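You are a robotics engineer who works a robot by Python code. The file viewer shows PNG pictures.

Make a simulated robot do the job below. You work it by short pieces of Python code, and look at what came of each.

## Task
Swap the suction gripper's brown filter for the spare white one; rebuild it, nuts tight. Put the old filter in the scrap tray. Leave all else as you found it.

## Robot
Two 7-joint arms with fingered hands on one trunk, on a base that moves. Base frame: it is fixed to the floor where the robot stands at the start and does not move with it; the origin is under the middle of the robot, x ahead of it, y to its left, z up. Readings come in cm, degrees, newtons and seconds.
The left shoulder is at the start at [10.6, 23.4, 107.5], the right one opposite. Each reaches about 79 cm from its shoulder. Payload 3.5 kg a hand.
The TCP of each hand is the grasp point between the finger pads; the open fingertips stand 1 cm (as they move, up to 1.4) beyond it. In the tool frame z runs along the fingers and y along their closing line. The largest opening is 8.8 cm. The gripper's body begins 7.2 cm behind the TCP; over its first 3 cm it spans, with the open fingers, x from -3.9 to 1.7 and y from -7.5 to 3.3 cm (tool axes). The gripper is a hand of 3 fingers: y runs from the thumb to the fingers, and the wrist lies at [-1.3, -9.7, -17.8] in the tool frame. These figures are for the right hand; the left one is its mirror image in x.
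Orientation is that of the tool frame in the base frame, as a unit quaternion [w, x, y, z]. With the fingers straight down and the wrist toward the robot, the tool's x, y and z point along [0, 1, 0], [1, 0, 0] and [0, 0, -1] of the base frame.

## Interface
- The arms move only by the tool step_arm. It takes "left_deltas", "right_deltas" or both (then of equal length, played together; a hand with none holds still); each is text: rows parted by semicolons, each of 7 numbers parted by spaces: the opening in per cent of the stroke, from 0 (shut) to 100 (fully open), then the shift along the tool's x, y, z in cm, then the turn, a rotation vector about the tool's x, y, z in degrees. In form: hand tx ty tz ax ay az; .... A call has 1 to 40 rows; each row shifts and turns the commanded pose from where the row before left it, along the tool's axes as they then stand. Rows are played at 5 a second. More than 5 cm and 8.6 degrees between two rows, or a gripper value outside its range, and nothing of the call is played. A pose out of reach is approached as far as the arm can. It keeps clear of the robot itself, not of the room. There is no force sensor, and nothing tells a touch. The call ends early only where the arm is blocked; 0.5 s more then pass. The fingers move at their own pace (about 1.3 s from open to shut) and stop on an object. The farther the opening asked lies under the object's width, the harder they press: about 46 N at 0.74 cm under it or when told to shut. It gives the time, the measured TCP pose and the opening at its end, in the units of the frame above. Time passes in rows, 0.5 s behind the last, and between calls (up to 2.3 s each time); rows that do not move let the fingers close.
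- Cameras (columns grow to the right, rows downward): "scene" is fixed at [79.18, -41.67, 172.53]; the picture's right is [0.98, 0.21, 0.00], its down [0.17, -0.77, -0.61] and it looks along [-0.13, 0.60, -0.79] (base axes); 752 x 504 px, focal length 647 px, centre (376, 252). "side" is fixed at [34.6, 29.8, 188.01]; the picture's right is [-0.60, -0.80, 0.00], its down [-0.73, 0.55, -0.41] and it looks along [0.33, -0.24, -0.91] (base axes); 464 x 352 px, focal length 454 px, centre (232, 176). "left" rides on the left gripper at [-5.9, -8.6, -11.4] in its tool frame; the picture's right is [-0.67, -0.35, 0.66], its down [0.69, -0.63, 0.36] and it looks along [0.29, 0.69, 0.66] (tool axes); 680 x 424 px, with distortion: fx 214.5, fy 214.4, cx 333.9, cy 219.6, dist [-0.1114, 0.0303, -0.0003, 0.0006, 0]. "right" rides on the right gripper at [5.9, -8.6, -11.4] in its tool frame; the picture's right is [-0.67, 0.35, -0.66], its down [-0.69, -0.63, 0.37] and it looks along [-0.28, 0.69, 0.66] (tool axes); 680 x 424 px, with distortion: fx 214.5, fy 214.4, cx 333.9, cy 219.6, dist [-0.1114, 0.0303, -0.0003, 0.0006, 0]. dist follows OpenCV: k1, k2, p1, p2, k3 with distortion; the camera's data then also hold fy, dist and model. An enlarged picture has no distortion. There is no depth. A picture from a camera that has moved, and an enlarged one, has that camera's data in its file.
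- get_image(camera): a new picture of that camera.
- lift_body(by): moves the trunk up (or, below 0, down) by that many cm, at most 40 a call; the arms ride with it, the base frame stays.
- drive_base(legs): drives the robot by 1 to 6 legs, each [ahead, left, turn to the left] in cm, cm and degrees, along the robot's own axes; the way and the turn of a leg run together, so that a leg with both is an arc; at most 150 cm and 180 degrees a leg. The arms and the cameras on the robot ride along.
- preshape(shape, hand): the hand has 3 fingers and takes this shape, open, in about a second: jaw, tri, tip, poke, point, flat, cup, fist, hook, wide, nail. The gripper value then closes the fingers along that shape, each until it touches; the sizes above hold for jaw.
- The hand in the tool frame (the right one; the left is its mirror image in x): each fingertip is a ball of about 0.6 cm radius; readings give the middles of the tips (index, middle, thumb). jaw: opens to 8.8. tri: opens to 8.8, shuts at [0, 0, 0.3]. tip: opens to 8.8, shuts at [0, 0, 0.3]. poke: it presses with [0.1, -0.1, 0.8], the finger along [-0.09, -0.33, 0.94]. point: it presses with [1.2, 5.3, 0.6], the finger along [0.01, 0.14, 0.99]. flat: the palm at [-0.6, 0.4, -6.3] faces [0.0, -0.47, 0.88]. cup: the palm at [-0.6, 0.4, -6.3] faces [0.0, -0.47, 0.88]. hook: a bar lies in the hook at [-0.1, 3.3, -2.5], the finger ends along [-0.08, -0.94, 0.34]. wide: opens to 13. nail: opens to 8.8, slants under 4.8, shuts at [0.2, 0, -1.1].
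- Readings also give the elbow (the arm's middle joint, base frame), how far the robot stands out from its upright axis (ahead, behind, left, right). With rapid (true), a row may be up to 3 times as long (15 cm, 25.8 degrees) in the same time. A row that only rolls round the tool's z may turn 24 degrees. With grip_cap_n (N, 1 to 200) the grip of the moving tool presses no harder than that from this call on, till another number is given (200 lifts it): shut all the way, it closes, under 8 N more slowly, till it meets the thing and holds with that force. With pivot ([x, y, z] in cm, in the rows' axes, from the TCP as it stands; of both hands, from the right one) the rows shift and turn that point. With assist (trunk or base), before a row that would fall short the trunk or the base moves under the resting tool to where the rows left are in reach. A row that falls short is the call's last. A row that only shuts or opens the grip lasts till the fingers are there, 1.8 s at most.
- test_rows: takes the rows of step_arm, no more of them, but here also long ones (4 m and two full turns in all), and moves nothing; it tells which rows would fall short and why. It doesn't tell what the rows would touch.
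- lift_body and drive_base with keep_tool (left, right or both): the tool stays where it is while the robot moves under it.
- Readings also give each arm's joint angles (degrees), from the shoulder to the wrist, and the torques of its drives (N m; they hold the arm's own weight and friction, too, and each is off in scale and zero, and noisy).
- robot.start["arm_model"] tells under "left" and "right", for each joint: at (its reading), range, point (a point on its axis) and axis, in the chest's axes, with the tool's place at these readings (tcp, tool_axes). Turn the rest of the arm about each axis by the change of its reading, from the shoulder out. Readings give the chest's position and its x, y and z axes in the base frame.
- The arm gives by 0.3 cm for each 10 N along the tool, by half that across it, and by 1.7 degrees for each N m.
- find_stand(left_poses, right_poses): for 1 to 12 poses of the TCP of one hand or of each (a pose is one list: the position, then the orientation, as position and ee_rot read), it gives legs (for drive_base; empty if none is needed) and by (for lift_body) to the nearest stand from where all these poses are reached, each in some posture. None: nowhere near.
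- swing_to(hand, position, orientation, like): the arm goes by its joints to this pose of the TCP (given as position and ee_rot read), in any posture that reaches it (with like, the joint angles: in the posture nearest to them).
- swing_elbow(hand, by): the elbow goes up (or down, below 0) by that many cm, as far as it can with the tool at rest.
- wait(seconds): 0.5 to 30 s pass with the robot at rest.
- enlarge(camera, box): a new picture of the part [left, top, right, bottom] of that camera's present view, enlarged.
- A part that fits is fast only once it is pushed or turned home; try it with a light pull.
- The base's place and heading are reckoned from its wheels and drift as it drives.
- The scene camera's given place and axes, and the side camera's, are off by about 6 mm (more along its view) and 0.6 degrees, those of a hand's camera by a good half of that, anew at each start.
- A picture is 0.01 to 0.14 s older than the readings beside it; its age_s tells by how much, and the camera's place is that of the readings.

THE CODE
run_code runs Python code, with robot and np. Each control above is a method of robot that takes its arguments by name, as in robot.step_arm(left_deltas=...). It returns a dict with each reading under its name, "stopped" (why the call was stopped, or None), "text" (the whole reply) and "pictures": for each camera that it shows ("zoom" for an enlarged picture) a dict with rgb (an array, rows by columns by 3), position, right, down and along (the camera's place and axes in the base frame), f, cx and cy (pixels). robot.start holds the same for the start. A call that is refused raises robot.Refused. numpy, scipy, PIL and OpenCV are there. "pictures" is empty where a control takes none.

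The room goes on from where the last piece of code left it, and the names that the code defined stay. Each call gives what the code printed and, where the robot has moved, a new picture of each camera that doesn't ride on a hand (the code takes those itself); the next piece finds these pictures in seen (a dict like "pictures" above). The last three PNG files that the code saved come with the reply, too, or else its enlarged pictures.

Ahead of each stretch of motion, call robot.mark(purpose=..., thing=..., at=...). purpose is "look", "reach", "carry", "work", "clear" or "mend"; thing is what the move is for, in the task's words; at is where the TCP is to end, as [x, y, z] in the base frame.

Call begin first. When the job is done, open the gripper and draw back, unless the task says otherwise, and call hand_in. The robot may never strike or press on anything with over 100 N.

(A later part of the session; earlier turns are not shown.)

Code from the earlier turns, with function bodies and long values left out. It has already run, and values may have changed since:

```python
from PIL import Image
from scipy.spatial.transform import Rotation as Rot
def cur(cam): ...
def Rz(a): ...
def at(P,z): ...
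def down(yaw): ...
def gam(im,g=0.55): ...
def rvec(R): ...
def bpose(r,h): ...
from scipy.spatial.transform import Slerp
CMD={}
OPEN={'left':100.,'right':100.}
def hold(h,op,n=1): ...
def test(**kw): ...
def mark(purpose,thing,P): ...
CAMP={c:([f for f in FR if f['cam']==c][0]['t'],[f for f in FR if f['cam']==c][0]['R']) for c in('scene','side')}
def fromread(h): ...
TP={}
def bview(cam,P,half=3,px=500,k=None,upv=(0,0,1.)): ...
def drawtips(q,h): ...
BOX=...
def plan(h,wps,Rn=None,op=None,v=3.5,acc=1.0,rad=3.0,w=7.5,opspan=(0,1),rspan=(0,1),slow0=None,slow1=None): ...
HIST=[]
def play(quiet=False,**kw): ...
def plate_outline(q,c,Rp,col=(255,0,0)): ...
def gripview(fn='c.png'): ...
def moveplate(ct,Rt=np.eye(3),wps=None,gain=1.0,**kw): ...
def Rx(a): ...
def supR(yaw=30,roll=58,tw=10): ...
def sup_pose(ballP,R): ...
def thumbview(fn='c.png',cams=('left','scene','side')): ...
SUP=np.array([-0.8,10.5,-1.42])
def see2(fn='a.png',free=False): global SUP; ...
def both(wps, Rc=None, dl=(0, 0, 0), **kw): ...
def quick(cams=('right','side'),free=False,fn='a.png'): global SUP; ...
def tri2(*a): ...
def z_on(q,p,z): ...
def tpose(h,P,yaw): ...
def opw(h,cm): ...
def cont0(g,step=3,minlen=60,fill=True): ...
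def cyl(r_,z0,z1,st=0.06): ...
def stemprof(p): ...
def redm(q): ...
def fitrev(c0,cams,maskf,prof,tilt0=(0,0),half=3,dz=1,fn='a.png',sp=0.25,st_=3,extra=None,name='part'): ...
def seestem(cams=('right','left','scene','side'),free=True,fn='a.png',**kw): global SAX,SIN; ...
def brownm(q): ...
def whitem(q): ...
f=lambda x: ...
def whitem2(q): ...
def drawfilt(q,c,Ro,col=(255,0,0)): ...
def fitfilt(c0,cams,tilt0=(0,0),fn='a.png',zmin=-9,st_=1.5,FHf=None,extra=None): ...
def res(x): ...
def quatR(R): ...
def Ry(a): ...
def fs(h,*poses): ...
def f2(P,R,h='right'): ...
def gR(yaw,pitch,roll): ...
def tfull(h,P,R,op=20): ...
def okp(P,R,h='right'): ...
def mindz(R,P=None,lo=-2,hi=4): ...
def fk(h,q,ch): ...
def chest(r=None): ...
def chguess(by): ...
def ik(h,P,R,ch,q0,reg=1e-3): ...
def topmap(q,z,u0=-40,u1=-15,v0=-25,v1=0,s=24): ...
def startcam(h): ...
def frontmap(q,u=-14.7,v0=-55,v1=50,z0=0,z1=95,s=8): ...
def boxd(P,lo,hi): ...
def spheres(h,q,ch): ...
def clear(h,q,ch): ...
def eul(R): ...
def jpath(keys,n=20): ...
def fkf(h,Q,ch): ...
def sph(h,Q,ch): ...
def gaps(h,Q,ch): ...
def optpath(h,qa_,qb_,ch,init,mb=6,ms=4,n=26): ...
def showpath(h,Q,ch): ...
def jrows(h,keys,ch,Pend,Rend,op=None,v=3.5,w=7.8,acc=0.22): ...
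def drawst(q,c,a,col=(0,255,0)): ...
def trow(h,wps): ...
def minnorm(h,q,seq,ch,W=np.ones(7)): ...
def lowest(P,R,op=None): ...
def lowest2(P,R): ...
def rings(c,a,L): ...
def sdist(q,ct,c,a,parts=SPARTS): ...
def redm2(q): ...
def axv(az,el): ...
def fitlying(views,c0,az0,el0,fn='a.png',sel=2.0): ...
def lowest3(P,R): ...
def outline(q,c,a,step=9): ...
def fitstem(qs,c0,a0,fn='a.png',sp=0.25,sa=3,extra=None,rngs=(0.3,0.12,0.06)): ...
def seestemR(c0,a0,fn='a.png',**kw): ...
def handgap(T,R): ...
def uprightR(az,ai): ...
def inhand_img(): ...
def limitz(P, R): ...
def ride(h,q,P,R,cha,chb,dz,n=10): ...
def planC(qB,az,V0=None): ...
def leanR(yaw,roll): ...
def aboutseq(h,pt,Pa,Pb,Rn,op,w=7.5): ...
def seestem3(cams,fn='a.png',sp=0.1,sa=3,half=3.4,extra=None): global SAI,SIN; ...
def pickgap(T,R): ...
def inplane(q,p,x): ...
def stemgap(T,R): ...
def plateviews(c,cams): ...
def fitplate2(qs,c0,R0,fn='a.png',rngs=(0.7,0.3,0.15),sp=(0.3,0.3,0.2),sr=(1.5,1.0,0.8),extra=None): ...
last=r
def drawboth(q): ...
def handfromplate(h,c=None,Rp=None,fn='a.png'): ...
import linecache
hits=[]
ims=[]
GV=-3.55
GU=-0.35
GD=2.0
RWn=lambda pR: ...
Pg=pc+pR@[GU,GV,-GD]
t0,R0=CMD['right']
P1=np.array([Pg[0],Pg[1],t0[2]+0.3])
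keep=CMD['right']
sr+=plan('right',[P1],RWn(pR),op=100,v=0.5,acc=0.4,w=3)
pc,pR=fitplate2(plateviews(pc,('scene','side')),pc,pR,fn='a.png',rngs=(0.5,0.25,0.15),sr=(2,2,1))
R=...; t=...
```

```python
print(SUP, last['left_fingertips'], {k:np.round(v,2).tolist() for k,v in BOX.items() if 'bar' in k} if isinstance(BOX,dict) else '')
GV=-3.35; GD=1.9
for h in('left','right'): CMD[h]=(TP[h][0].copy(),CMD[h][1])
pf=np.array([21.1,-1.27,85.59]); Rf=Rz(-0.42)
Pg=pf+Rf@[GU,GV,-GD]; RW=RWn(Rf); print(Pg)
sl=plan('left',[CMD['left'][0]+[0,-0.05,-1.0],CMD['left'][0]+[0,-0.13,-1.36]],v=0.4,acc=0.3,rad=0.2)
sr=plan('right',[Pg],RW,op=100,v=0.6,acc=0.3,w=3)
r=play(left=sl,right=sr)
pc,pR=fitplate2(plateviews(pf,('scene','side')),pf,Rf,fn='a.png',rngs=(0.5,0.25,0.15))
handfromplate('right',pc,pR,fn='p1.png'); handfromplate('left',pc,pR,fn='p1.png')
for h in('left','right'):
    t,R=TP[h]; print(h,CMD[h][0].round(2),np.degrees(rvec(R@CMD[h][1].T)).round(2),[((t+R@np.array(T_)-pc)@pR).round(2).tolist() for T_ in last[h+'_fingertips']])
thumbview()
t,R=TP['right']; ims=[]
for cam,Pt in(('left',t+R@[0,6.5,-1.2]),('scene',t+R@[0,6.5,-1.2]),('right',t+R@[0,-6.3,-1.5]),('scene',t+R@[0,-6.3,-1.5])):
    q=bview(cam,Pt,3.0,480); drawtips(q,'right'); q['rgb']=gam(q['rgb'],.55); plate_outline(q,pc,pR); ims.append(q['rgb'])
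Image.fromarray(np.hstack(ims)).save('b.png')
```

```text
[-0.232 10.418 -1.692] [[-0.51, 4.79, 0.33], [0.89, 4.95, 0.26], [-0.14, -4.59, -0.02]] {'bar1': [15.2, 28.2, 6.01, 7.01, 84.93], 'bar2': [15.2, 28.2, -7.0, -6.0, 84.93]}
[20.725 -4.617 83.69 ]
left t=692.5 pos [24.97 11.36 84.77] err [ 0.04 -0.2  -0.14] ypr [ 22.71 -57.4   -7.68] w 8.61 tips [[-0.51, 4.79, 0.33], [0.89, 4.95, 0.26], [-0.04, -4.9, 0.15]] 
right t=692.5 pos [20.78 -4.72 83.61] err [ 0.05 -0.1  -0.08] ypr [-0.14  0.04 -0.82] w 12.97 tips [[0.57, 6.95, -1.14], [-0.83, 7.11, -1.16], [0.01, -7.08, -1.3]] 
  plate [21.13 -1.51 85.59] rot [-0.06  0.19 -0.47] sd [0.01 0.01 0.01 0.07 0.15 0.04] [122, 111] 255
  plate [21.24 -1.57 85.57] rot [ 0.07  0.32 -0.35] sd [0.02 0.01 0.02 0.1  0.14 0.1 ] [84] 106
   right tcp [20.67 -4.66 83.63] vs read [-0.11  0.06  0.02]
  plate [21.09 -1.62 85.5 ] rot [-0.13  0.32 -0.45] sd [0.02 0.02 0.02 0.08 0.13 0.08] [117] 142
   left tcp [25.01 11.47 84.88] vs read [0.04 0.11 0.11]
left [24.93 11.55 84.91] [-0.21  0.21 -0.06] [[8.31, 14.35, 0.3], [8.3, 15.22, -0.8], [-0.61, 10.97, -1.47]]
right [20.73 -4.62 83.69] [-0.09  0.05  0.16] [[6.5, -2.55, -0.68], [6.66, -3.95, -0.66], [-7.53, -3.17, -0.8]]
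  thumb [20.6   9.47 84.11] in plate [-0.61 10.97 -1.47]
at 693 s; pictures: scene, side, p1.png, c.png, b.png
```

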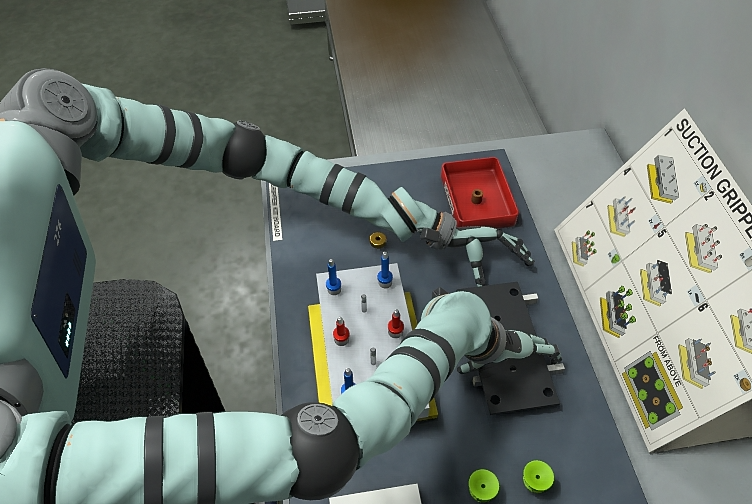

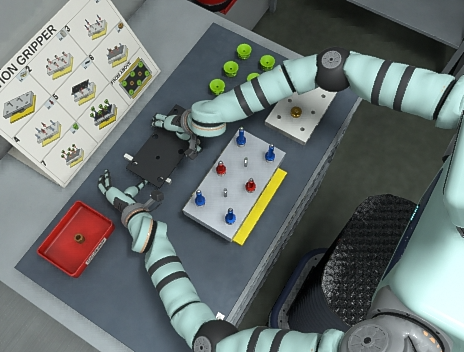

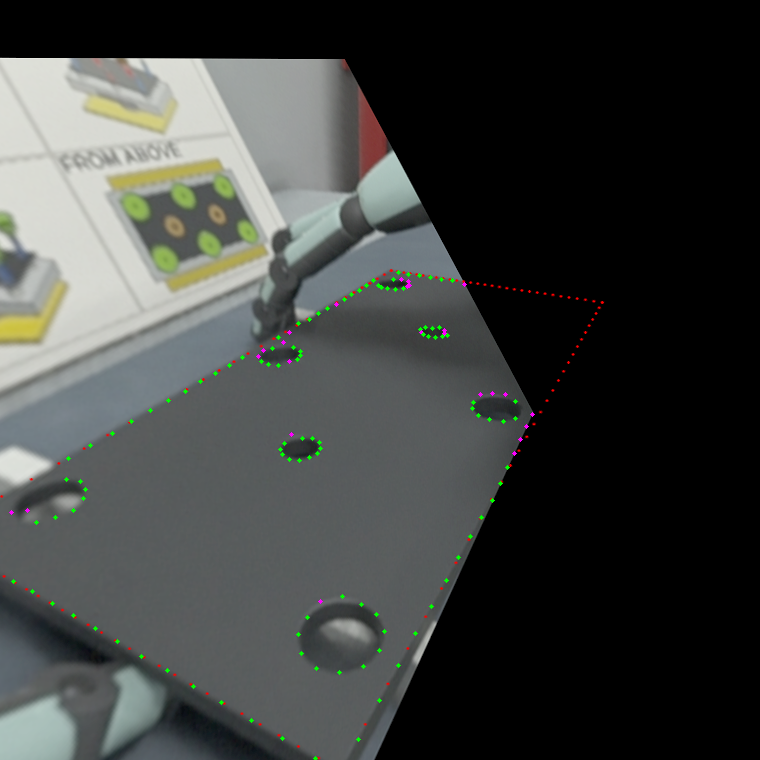

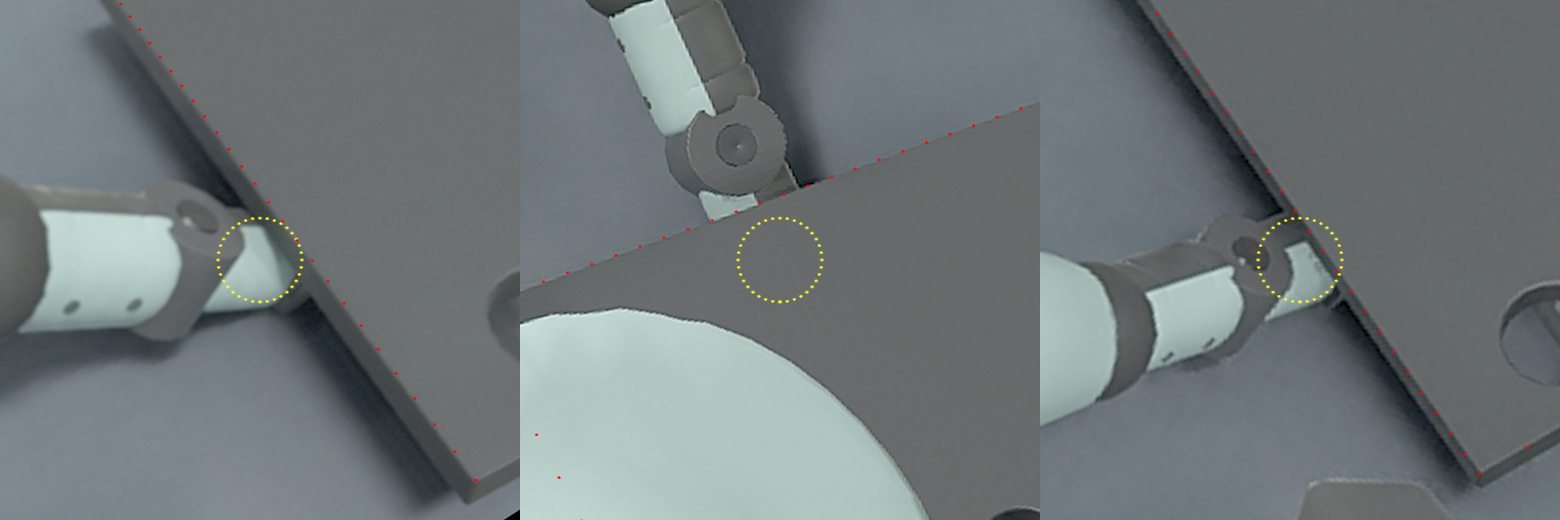

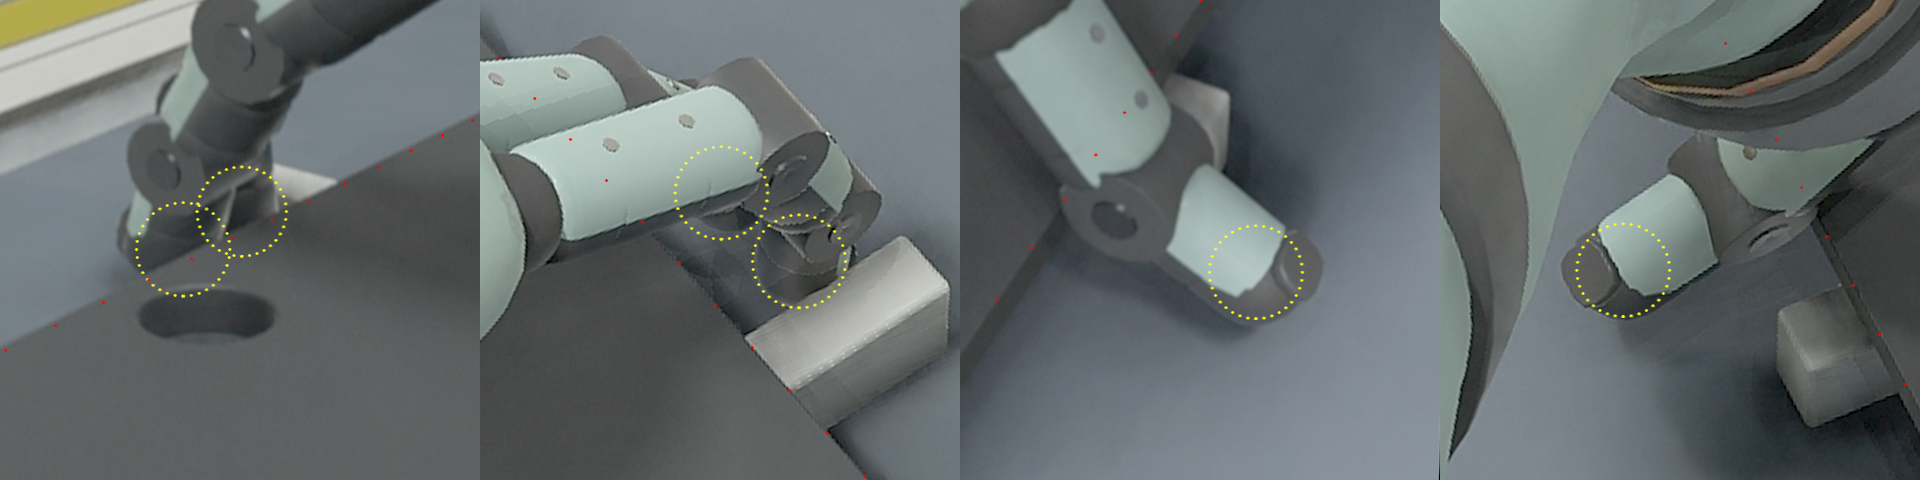

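```python
for h in('left','right'): CMD[h]=(TP[h][0].copy(),CMD[h][1])
P=CMD['right'][0]+[0.05,0.25,0.0]; R0=CMD['right'][1]
mark('reach','black plate',P)
r=play(right=[(100,P,R0),(68,P,R0),(68,P,R0),(68,P,R0)],grip_cap_n=22); TG=last['time_s']
def tipsin():
    for h in('left','right'):
        t,R=bpose(last,h); print('   ',h,'cmd',CMD[h][0].round(2),'read',t.round(2),[((t+R@np.array(T_)-pc)@pR).round(2).tolist() for T_ in last[h+'_fingertips'][(2 if h=='left' else 0):]])
tipsin()
mark('carry','black plate',np.array([-0.4,-2.9,91.7]))
s=both([(0,0,1.5)],dl=(0,-0.4,-0.25),v=0.45,acc=0.3); play(**s)
pc,pR=fitplate2(plateviews(pc+[0,0,1.3],('scene','side')),pc+[0,0,1.3],pR,fn='a.png')
tipsin()
```

```text
right t=694.2 pos [20.89 -4.57 83.81] err [ 0.17 -0.16  0.18] ypr [-0.24  0.11 -0.91] w 11.63 tips [[0.49, 6.3, -0.5], [-0.98, 5.85, -0.14], [0.0, -6.87, -0.9]] 
    left cmd [25.01 11.47 84.88] read [25.15 11.37 84.93] [[-0.58, 10.9, -1.4]]
    right cmd [20.72 -4.41 83.63] read [20.89 -4.57 83.81] [[6.08, -2.55, -1.16], [5.65, -4.02, -1.53], [-7.09, -3.09, -1.01]]
left t=696.5 pos [24.85 10.91 85.91] err [-0.16 -0.16 -0.22] ypr [ 22.41 -57.22  -7.89] w 8.19 tips [[-0.51, 4.79, 0.33], [0.89, 4.95, 0.26], [0.5, -4.67, 0.01]] 
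right t=696.5 pos [20.73 -4.44 85.17] err [ 0.01 -0.03  0.04] ypr [-0.23  0.04 -0.82] w 9.78 tips [[0.44, 5.37, 0.0], [-0.94, 5.32, 0.24], [-0.02, -5.88, -0.33]] 
  plate [20.67 -1.66 86.69] rot [-2.89  0.4  -0.72] sd [0.02 0.01 0.04 0.2  0.35 0.11] [30, 30] 133
    left cmd [25.01 11.07 86.13] read [24.85 10.91 85.91] [[-0.26, 11.16, -1.33]]
    right cmd [20.72 -4.41 85.13] read [20.73 -4.44 85.17] [[5.46, -2.21, -1.52], [5.43, -3.58, -1.83], [-5.79, -2.78, -1.45]]
at 697 s; pictures: scene, side, a.png
```

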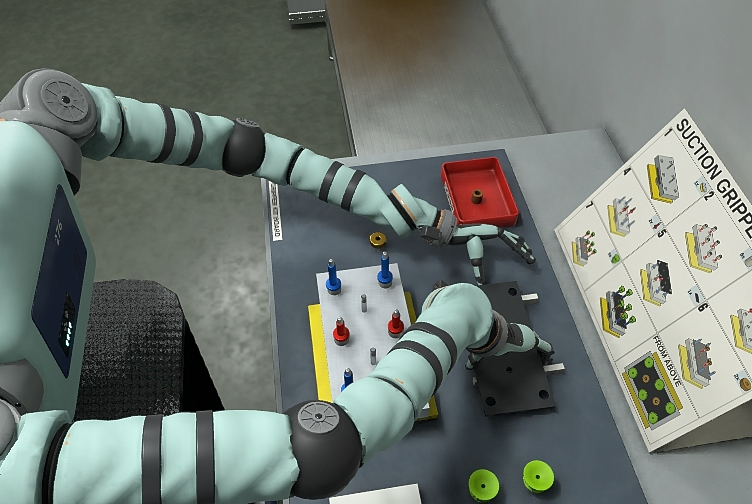

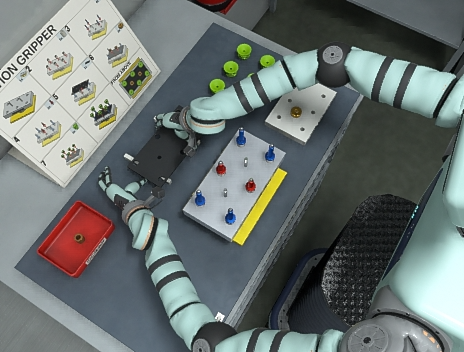

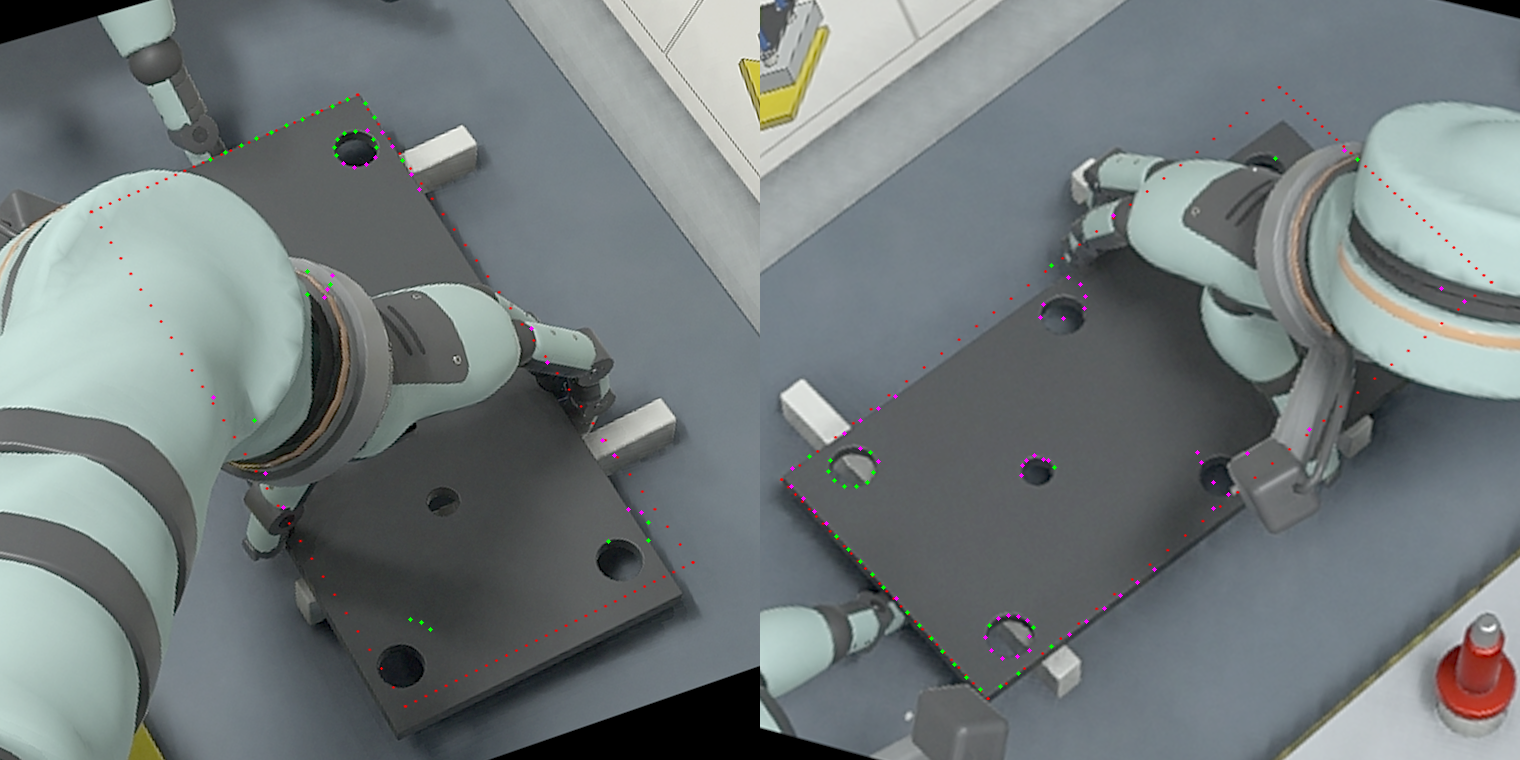

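```python
qs=plateviews(np.array([20.7,-1.7,86.0]),('scene','side'))
best=None
for z0,ro in((85.9,2.5),(86.2,1.0)):
    c_,R_=fitplate2(qs,np.array([20.7,-1.75,z0]),Rx(ro)@Rz(-0.6),fn='a.png',rngs=(0.7,0.4,0.2,0.15),sr=(2,2,1))
pc,pR=c_,R_
tipsin()
for h in('left','right'): TP[h]=bpose(last,h); CAMP[h]=fromread(h)
t,R=TP['right']; ims=[]
for cam,Pt in(('left',t+R@[0,5.5,-.8]),('right',t+R@[0,5.5,-.8]),('right',t+R@[0,-5.6,-1.0]),('scene',t+R@[0,-5.6,-1.0])):
    q=bview(cam,Pt,3.0,480); drawtips(q,'right'); q['rgb']=gam(q['rgb'],.55); plate_outline(q,pc,pR); ims.append(q['rgb'])
Image.fromarray(np.hstack(ims)).save('b.png')
```

```text
plate [20.58 -1.66 85.8 ] rot [ 2.02  0.34 -1.43] sd [0.01 0.01 0.02 0.09 0.16 0.05] [103, 98] 236
  plate [20.58 -1.66 85.81] rot [ 1.99  0.34 -1.43] sd [0.01 0.01 0.02 0.08 0.16 0.05] [103, 98] 237
    left cmd [25.01 11.07 86.13] read [24.85 10.91 85.91] [[-0.31, 11.03, -1.4]]
    right cmd [20.72 -4.41 85.13] read [20.73 -4.44 85.17] [[5.58, -2.24, -0.45], [5.56, -3.63, -0.64], [-5.66, -2.93, -0.33]]
at 697 s; pictures: a.png, b.png
```

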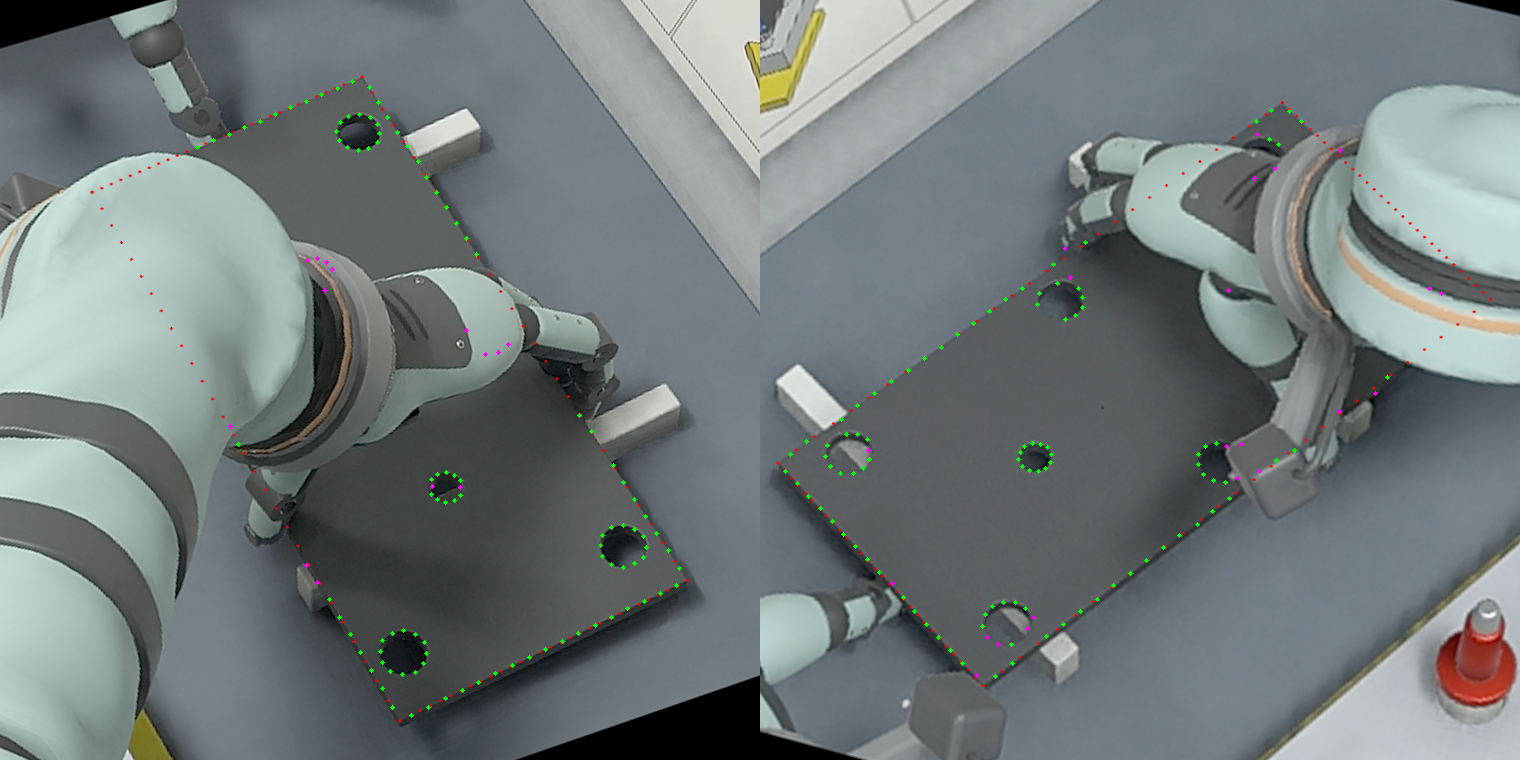

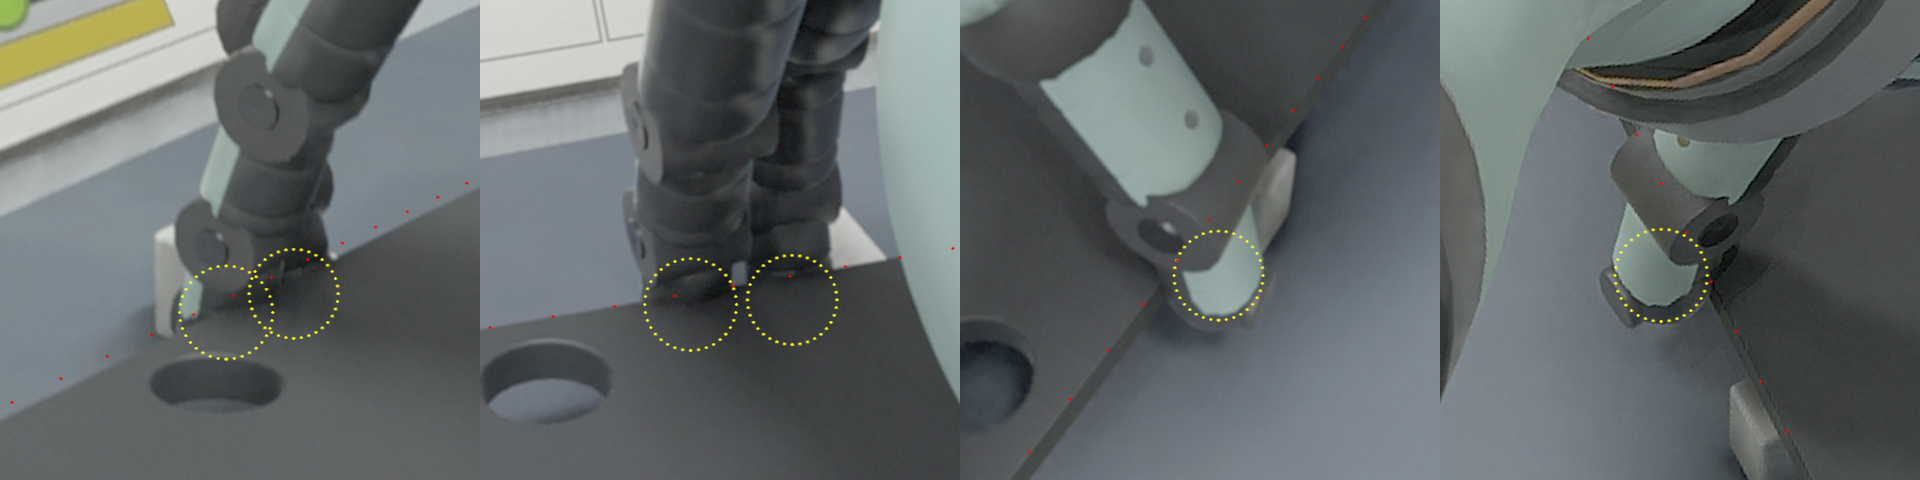

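```python
mark('mend','black plate',[20.35,-4.33,84.34])
tl,Rl=CMD['left']; t0,R0=CMD['right']
sl=plan('left',[tl+[0,0.05,-1.15]],v=0.45,acc=0.4)
P=np.array([20.35,-4.33,84.32]); RW=Rz(-1.1)@down(0)@Rx(-1.0)
sr=hold('right',68,2)+[(78,t0,R0),(88,t0,R0)]+[(88,t0+(P-t0)*f,Slerp([0,1],Rot.from_matrix([R0,RW]))(f).as_matrix()) for f in(0.35,0.75,1)]
r=play(left=sl,right=sr)
pc,pR=fitplate2(plateviews(at(pc,85.59),('scene','side')),at(pc,85.59),Rz(-1.3),fn='a.png',rngs=(0.5,0.25,0.15))
handfromplate('right',pc,pR,fn='p1.png'); handfromplate('left',pc,pR,fn='p1.png')
for h in('left','right'):
    t,R=TP[h]; print(h,CMD[h][0].round(2),np.degrees(rvec(R@CMD[h][1].T)).round(2),[((t+R@np.array(T_)-pc)@pR).round(2).tolist() for T_ in last[h+'_fingertips']])
thumbview()
def gripview2(fn='b.png'):
    t,R=TP['right']; ims=[]
    for cam,Pt in(('left',t+R@[0,5.7,-.8]),('scene',t+R@[0,5.7,-.8]),('right',t+R@[0,-5.8,-1.0]),('scene',t+R@[0,-5.8,-1.0])):
        q=bview(cam,Pt,3.0,480); drawtips(q,'right'); q['rgb']=gam(q['rgb'],.55); plate_outline(q,pc,pR); ims.append(q['rgb'])
    Image.fromarray(np.hstack(ims)).save(fn)
gripview2()
```

```text
left t=698.5 pos [24.98 11.11 84.92] err [-0.03 -0.   -0.06] ypr [ 22.46 -57.4   -7.55] w 8.08 tips [[-0.51, 4.79, 0.33], [0.89, 4.95, 0.26], [0.08, -4.6, 0.0]] 
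right t=698.5 pos [20.51 -4.36 84.37] err [ 0.16 -0.03  0.05] ypr [-0.71  0.01 -0.56] w 11.44 tips [[0.47, 6.32, -0.54], [-0.9, 6.37, -0.47], [-0.04, -6.35, -0.63]] 
  plate [20.58 -1.74 85.63] rot [ 0.01  0.4  -1.73] sd [0.01 0.01 0.01 0.08 0.16 0.04] [109, 103] 243
  plate [20.66 -1.78 85.53] rot [ 0.01  0.5  -1.69] sd [0.02 0.01 0.02 0.11 0.15 0.09] [89] 104
   right tcp [20.43 -4.31 84.46] vs read [-0.08  0.04  0.09]
  plate [20.69 -1.68 85.48] rot [-0.09  0.43 -1.91] sd [0.02 0.02 0.02 0.08 0.14 0.08] [104] 132
   left tcp [24.83 11.07 85.1 ] vs read [-0.15 -0.05  0.17]
left [25.01 11.12 84.98] [-0.24  0.45 -0.12] [[8.37, 14.37, 0.47], [8.34, 15.24, -0.63], [-0.29, 11.1, -1.26]]
right [20.35 -4.33 84.32] [0.01 0.33 0.34] [[6.24, -2.0, -0.51], [6.31, -3.37, -0.58], [-6.42, -2.72, -0.65]]
  thumb [20.62  9.36 84.37] in plate [-0.29 11.1  -1.26]
at 700 s; pictures: scene, side, p1.png, c.png, b.png
```

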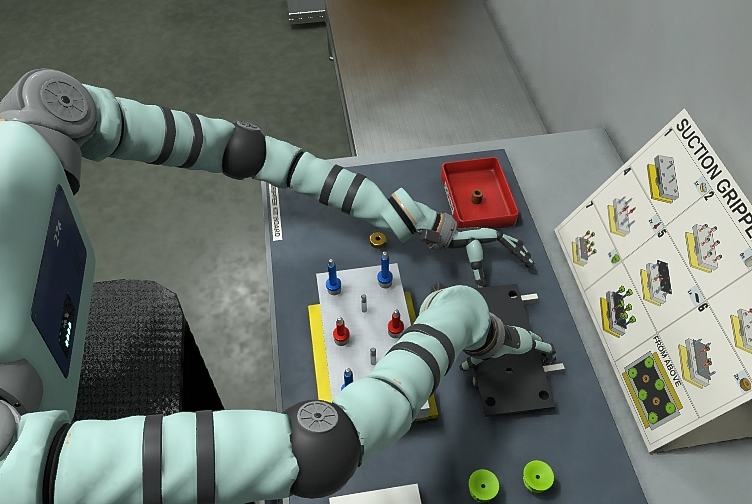

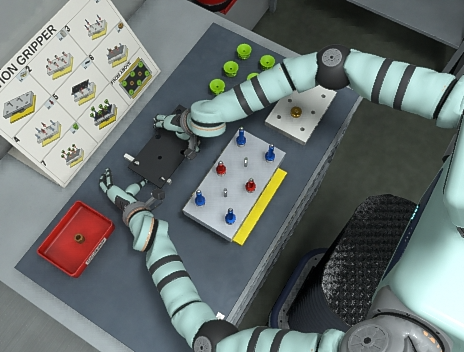

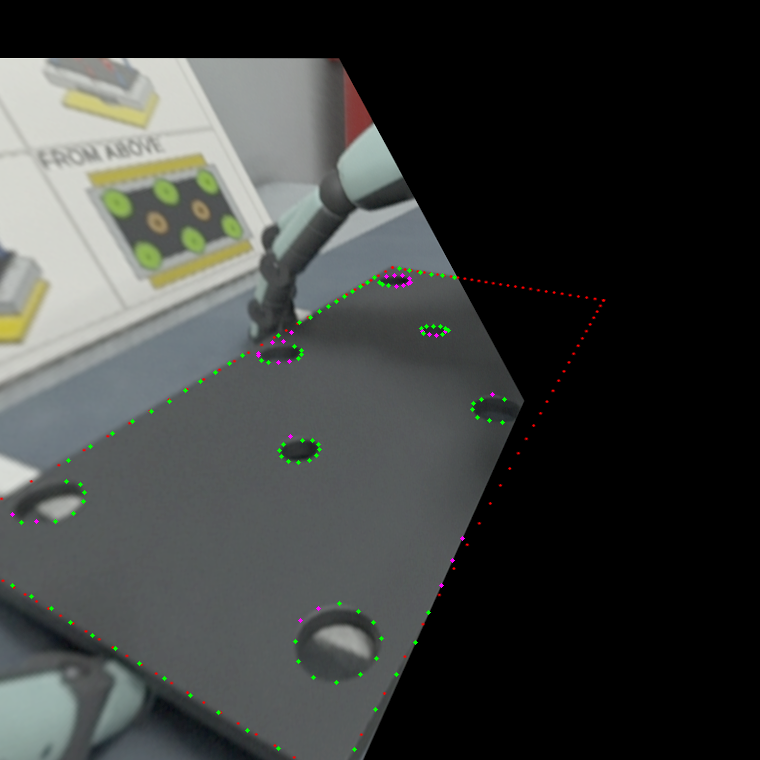

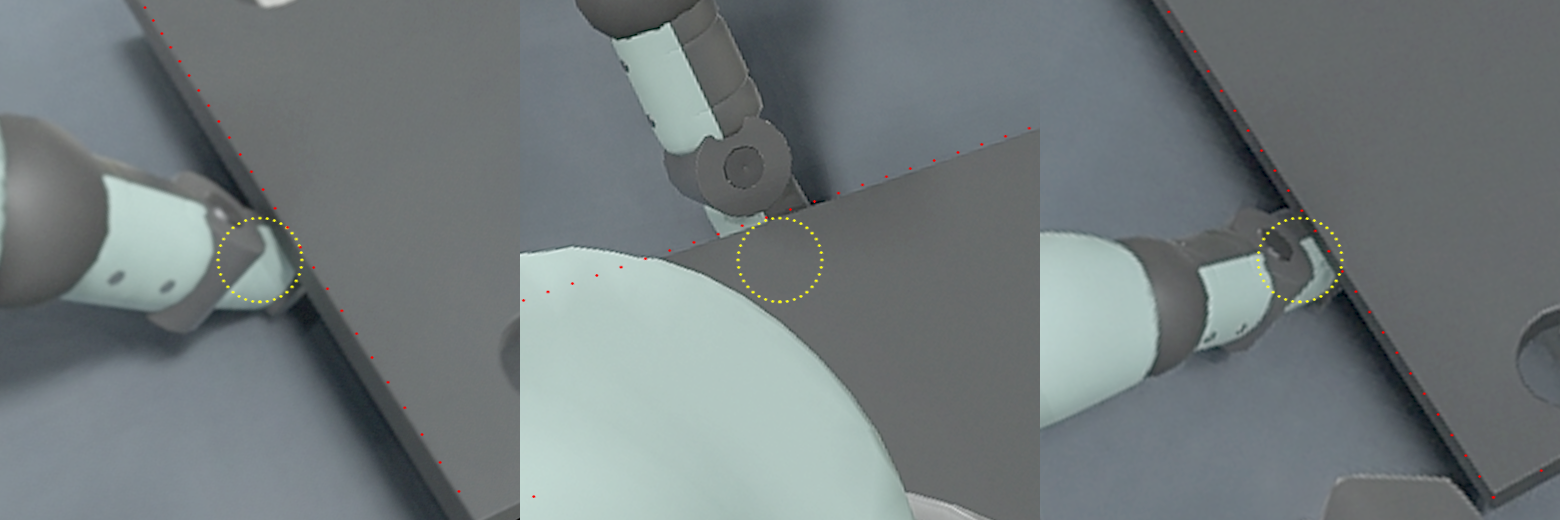

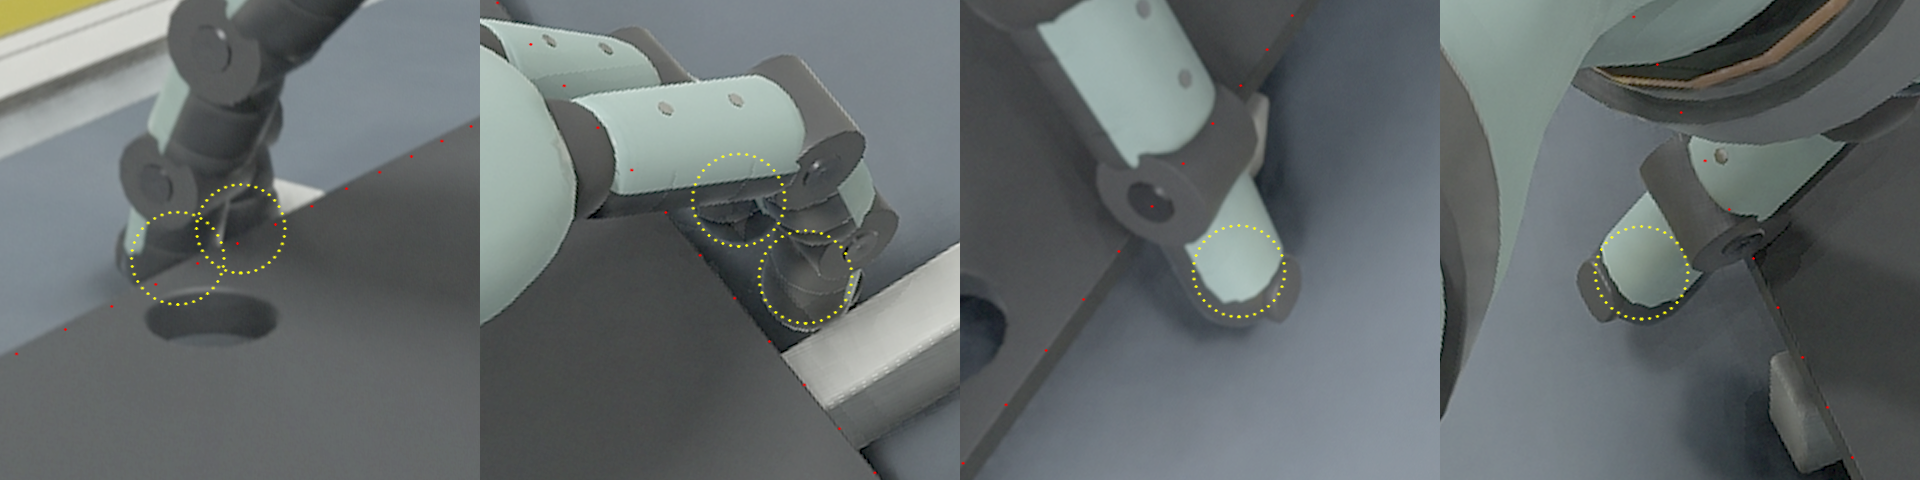

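```python
for h in('left','right'): CMD[h]=(TP[h][0].copy(),CMD[h][1])
mark('reach','black plate',CMD['right'][0])
tl,Rl=CMD['left']
r=play(right=hold('right',68,8),left=[(100,tl+[0,0,-0.15],Rl),(100,tl+[0,0,-0.28],Rl)]+[(100,tl+[0,0,-0.28],Rl)]*3+[(100,tl+[0,-0.1,-0.28],Rl),(100,tl+[0,-0.2,-0.28],Rl)],grip_cap_n=25); TG=last['time_s']
tipsin()
for i in range(3):
    a=np.array(last['right_fingertips']); last=robot.wait(seconds=0.6); d=np.abs(np.array(last['right_fingertips'])-a).max(); print(last['time_s'],last['right_fingertips'],last['left_fingertips'][2],round(d,2))
    if d<0.05: break
pc,pR=fitplate2(plateviews(pc,('scene','side')),pc,pR,fn='a.png',rngs=(0.5,0.25,0.15)); tipsin()
```

```text
left t=701.7 pos [24.87 11.01 84.84] err [0.04 0.14 0.03] ypr [ 22.21 -57.26  -7.36] w 8.13 tips [[-0.51, 4.79, 0.33], [0.89, 4.95, 0.26], [-0.13, -4.52, 0.04]] 
right t=701.7 pos [20.39 -4.32 84.45] err [-0.05 -0.   -0.01] ypr [-0.71  0.1  -0.5 ] w 10.29 tips [[0.53, 5.68, -0.17], [-0.9, 5.39, -0.02], [0.03, -5.56, -0.21]] 
    left cmd [24.83 10.87 84.82] read [24.87 11.01 84.84] [[-0.14, 10.96, -1.33]]
    right cmd [20.43 -4.31 84.46] read [20.39 -4.32 84.45] [[5.56, -1.95, -0.92], [5.3, -3.38, -1.08], [-5.67, -2.65, -1.06]]
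702.6 [[0.51, 5.69, -0.35], [-1.01, 5.51, -0.01], [0.03, -5.56, -0.21]] [-0.13, -4.52, 0.04] 0.18
703.6 [[0.5, 5.72, -0.22], [-0.96, 5.43, 0.15], [0.03, -5.56, -0.21]] [-0.13, -4.52, 0.04] 0.16
704.5 [[0.5, 5.72, -0.22], [-0.96, 5.43, 0.15], [0.03, -5.56, -0.21]] [-0.13, -4.52, 0.04] 0.0
  plate [20.55 -1.81 85.58] rot [-0.01  0.32 -1.8 ] sd [0.01 0.01 0.01 0.07 0.15 0.04] [110, 104] 243
    left cmd [24.83 10.87 84.82] read [24.87 11.   84.82] [[-0.13, 11.01, -1.31]]
    right cmd [20.43 -4.31 84.46] read [20.36 -4.34 84.48] [[5.6, -1.93, -0.78], [5.35, -3.39, -1.16], [-5.67, -2.61, -1.0]]
at 705 s; pictures: scene, side, a.png
```

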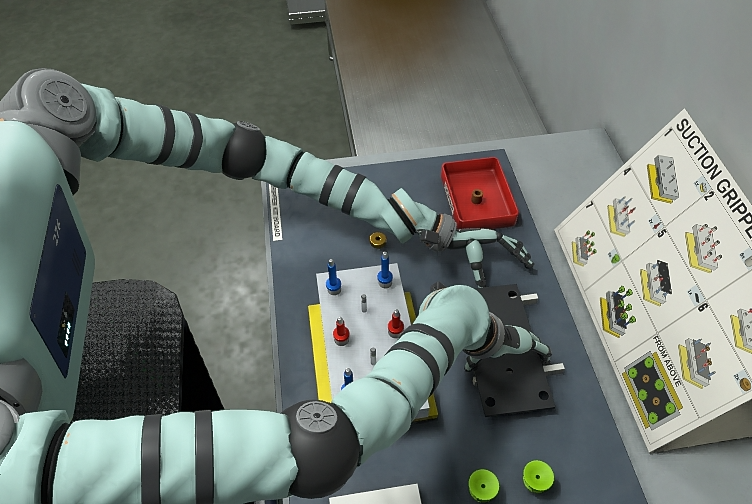

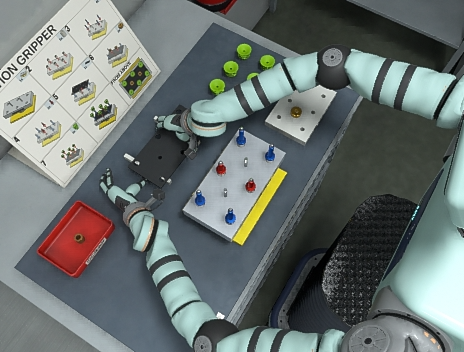

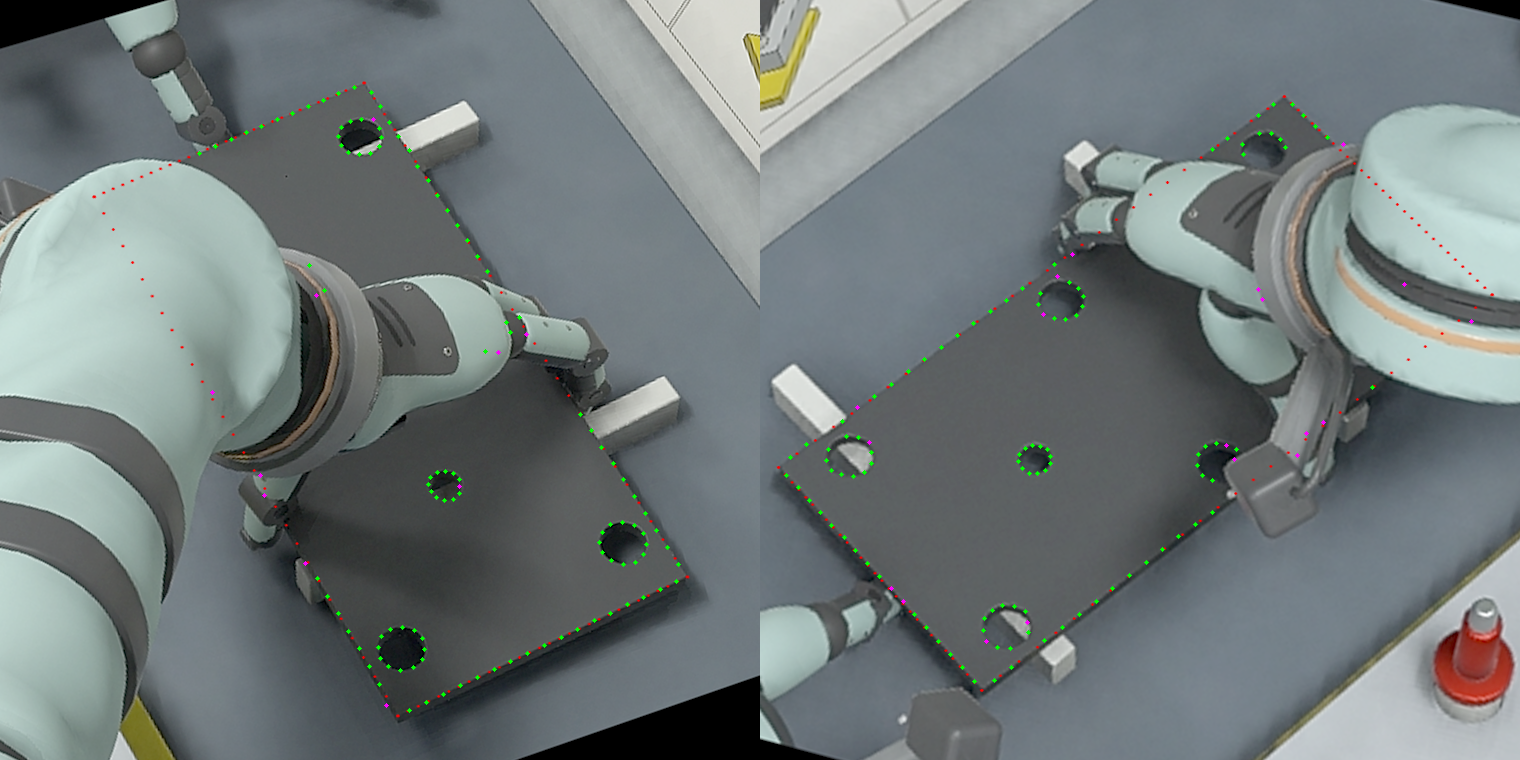

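```python
mark('carry','black plate',np.array([-0.15,-2.55,92.25]))
s=both([(0,0,1.6)],dl=(0,-0.2,-0.1),v=0.45,acc=0.3); play(**s)
qs=plateviews(pc+[0,0,1.3],('scene','side'))
cands=[fitplate2(qs,pc+[0,0,z0],Rx(ro)@pR,fn='a.png',rngs=(0.7,0.4,0.2,0.15),sr=(2,2,1)) for z0,ro in((0.4,3),(1.45,-0.5))]
pc,pR=cands[-1]; tipsin()
```

```text
left t=706.3 pos [24.9  10.48 86.13] err [ 0.07 -0.18 -0.19] ypr [ 22.41 -57.33  -7.68] w 8.05 tips [[-0.51, 4.79, 0.33], [0.89, 4.95, 0.26], [0.39, -4.43, 0.02]] 
right t=706.3 pos [20.42 -4.44 85.9 ] err [-0.02 -0.12 -0.16] ypr [-0.81  0.23 -0.68] w 10.09 tips [[0.56, 5.59, -0.24], [-0.98, 5.31, 0.08], [0.03, -5.63, -0.3]] 
  plate [20.47 -1.83 86.84] rot [-1.4   0.2  -2.05] sd [0.01 0.01 0.02 0.08 0.16 0.04] [101, 99] 244
  plate [20.47 -1.83 86.85] rot [-1.39  0.29 -2.05] sd [0.01 0.01 0.01 0.08 0.16 0.04] [102, 102] 246
    left cmd [24.83 10.67 86.32] read [24.9  10.48 86.13] [[-0.03, 10.88, -1.43]]
    right cmd [20.43 -4.31 86.06] read [20.42 -4.44 85.9 ] [[5.62, -1.91, -0.66], [5.38, -3.45, -1.03], [-5.59, -2.68, -0.81]]
at 708 s; pictures: scene, side, a.png
```

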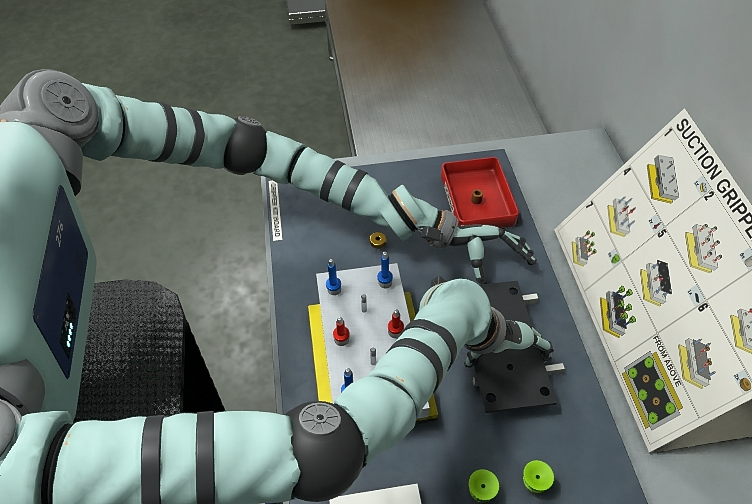

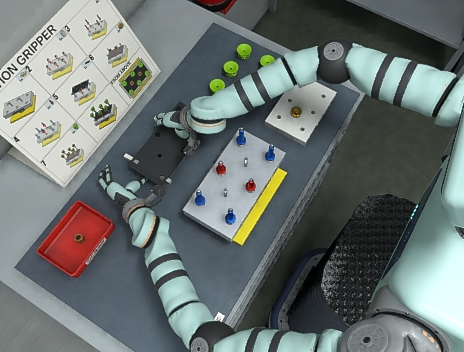

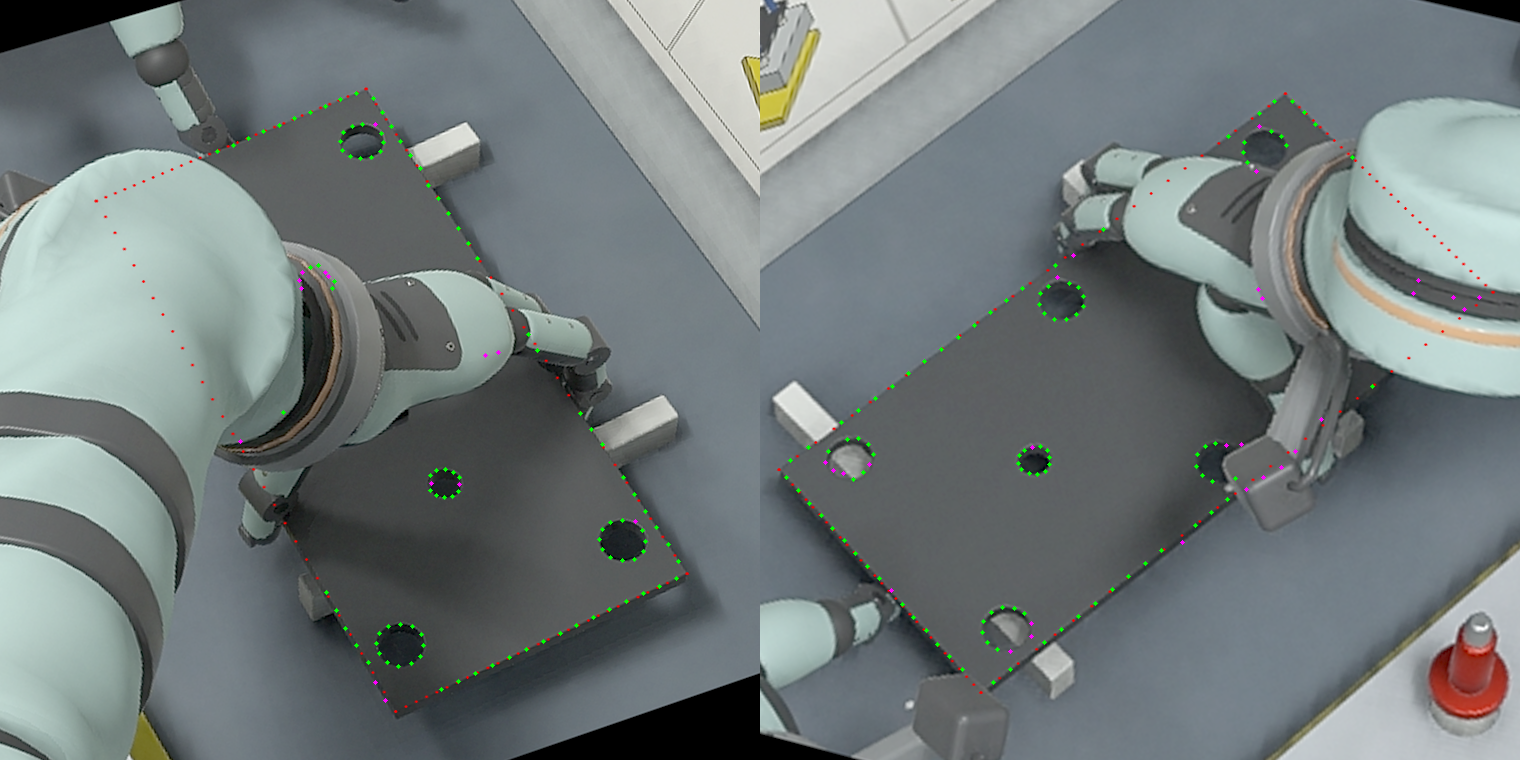

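```python
d=np.array([0,0,99.85])-pc; H=101.2-pc[2]
s=both([(0,0,4),(-2,0,H),(d[0],d[1],H),d],Rz(2.05),dl=(0,0,0.3),v=2.6,acc=0.5,rad=[2,5,1.3],rspan=(0.1,0.7))
print(len(s['left']),test(**s)); play(**s)
def meas(c,R=np.eye(3),cams=('scene','side'),fn='a.png',**kw):
    global pc,pR
    for h in('left','right'): TP[h]=bpose(last,h); CAMP[h]=fromread(h)
    pc,pR=fitplate2(plateviews(np.array(c,float),cams),np.array(c,float),R,fn=fn,**kw); tipsin()
    print('    holes off',[(pc+pR@[u,v,0]-[u,v,0])[:2].round(2).tolist() for u,v in((-4,9),(4,9),(-4,-9),(4,-9))])
meas([0,0,99.9],rngs=(0.7,0.4,0.2,0.15))
```

```text
17 ok
left t=714.2 pos [ 3.91 12.69 99.51] err [-0.    0.05 -0.11] ypr [ 24.49 -57.27  -7.84] w 8.02 tips [[-0.51, 4.79, 0.33], [0.89, 4.95, 0.26], [0.37, -4.39, 0.0]] 
right t=714.2 pos [ 0.13 -2.6  99.02] err [ 0.08 -0.12 -0.04] ypr [ 1.26 -0.03 -0.72] w 9.99 tips [[0.6, 5.54, -0.24], [-0.92, 5.3, 0.1], [0.03, -5.63, -0.3]] 
  plate [  0.03  -0.01 100.06] rot [-2.12 -0.33  0.33] sd [0.01 0.01 0.01 0.07 0.17 0.05] [104, 113] 258
    left cmd [ 3.91 12.64 99.62] read [ 3.91 12.69 99.51] [[-0.05, 11.16, -1.1]]
    right cmd [ 0.06 -2.48 99.06] read [ 0.13 -2.6  99.02] [[5.61, -1.87, -0.83], [5.4, -3.38, -1.22], [-5.55, -2.62, -0.87]]
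    holes off [[-0.02, -0.04], [-0.02, 0.0], [0.08, -0.03], [0.08, 0.02]]
at 716 s; pictures: scene, side, a.png
```

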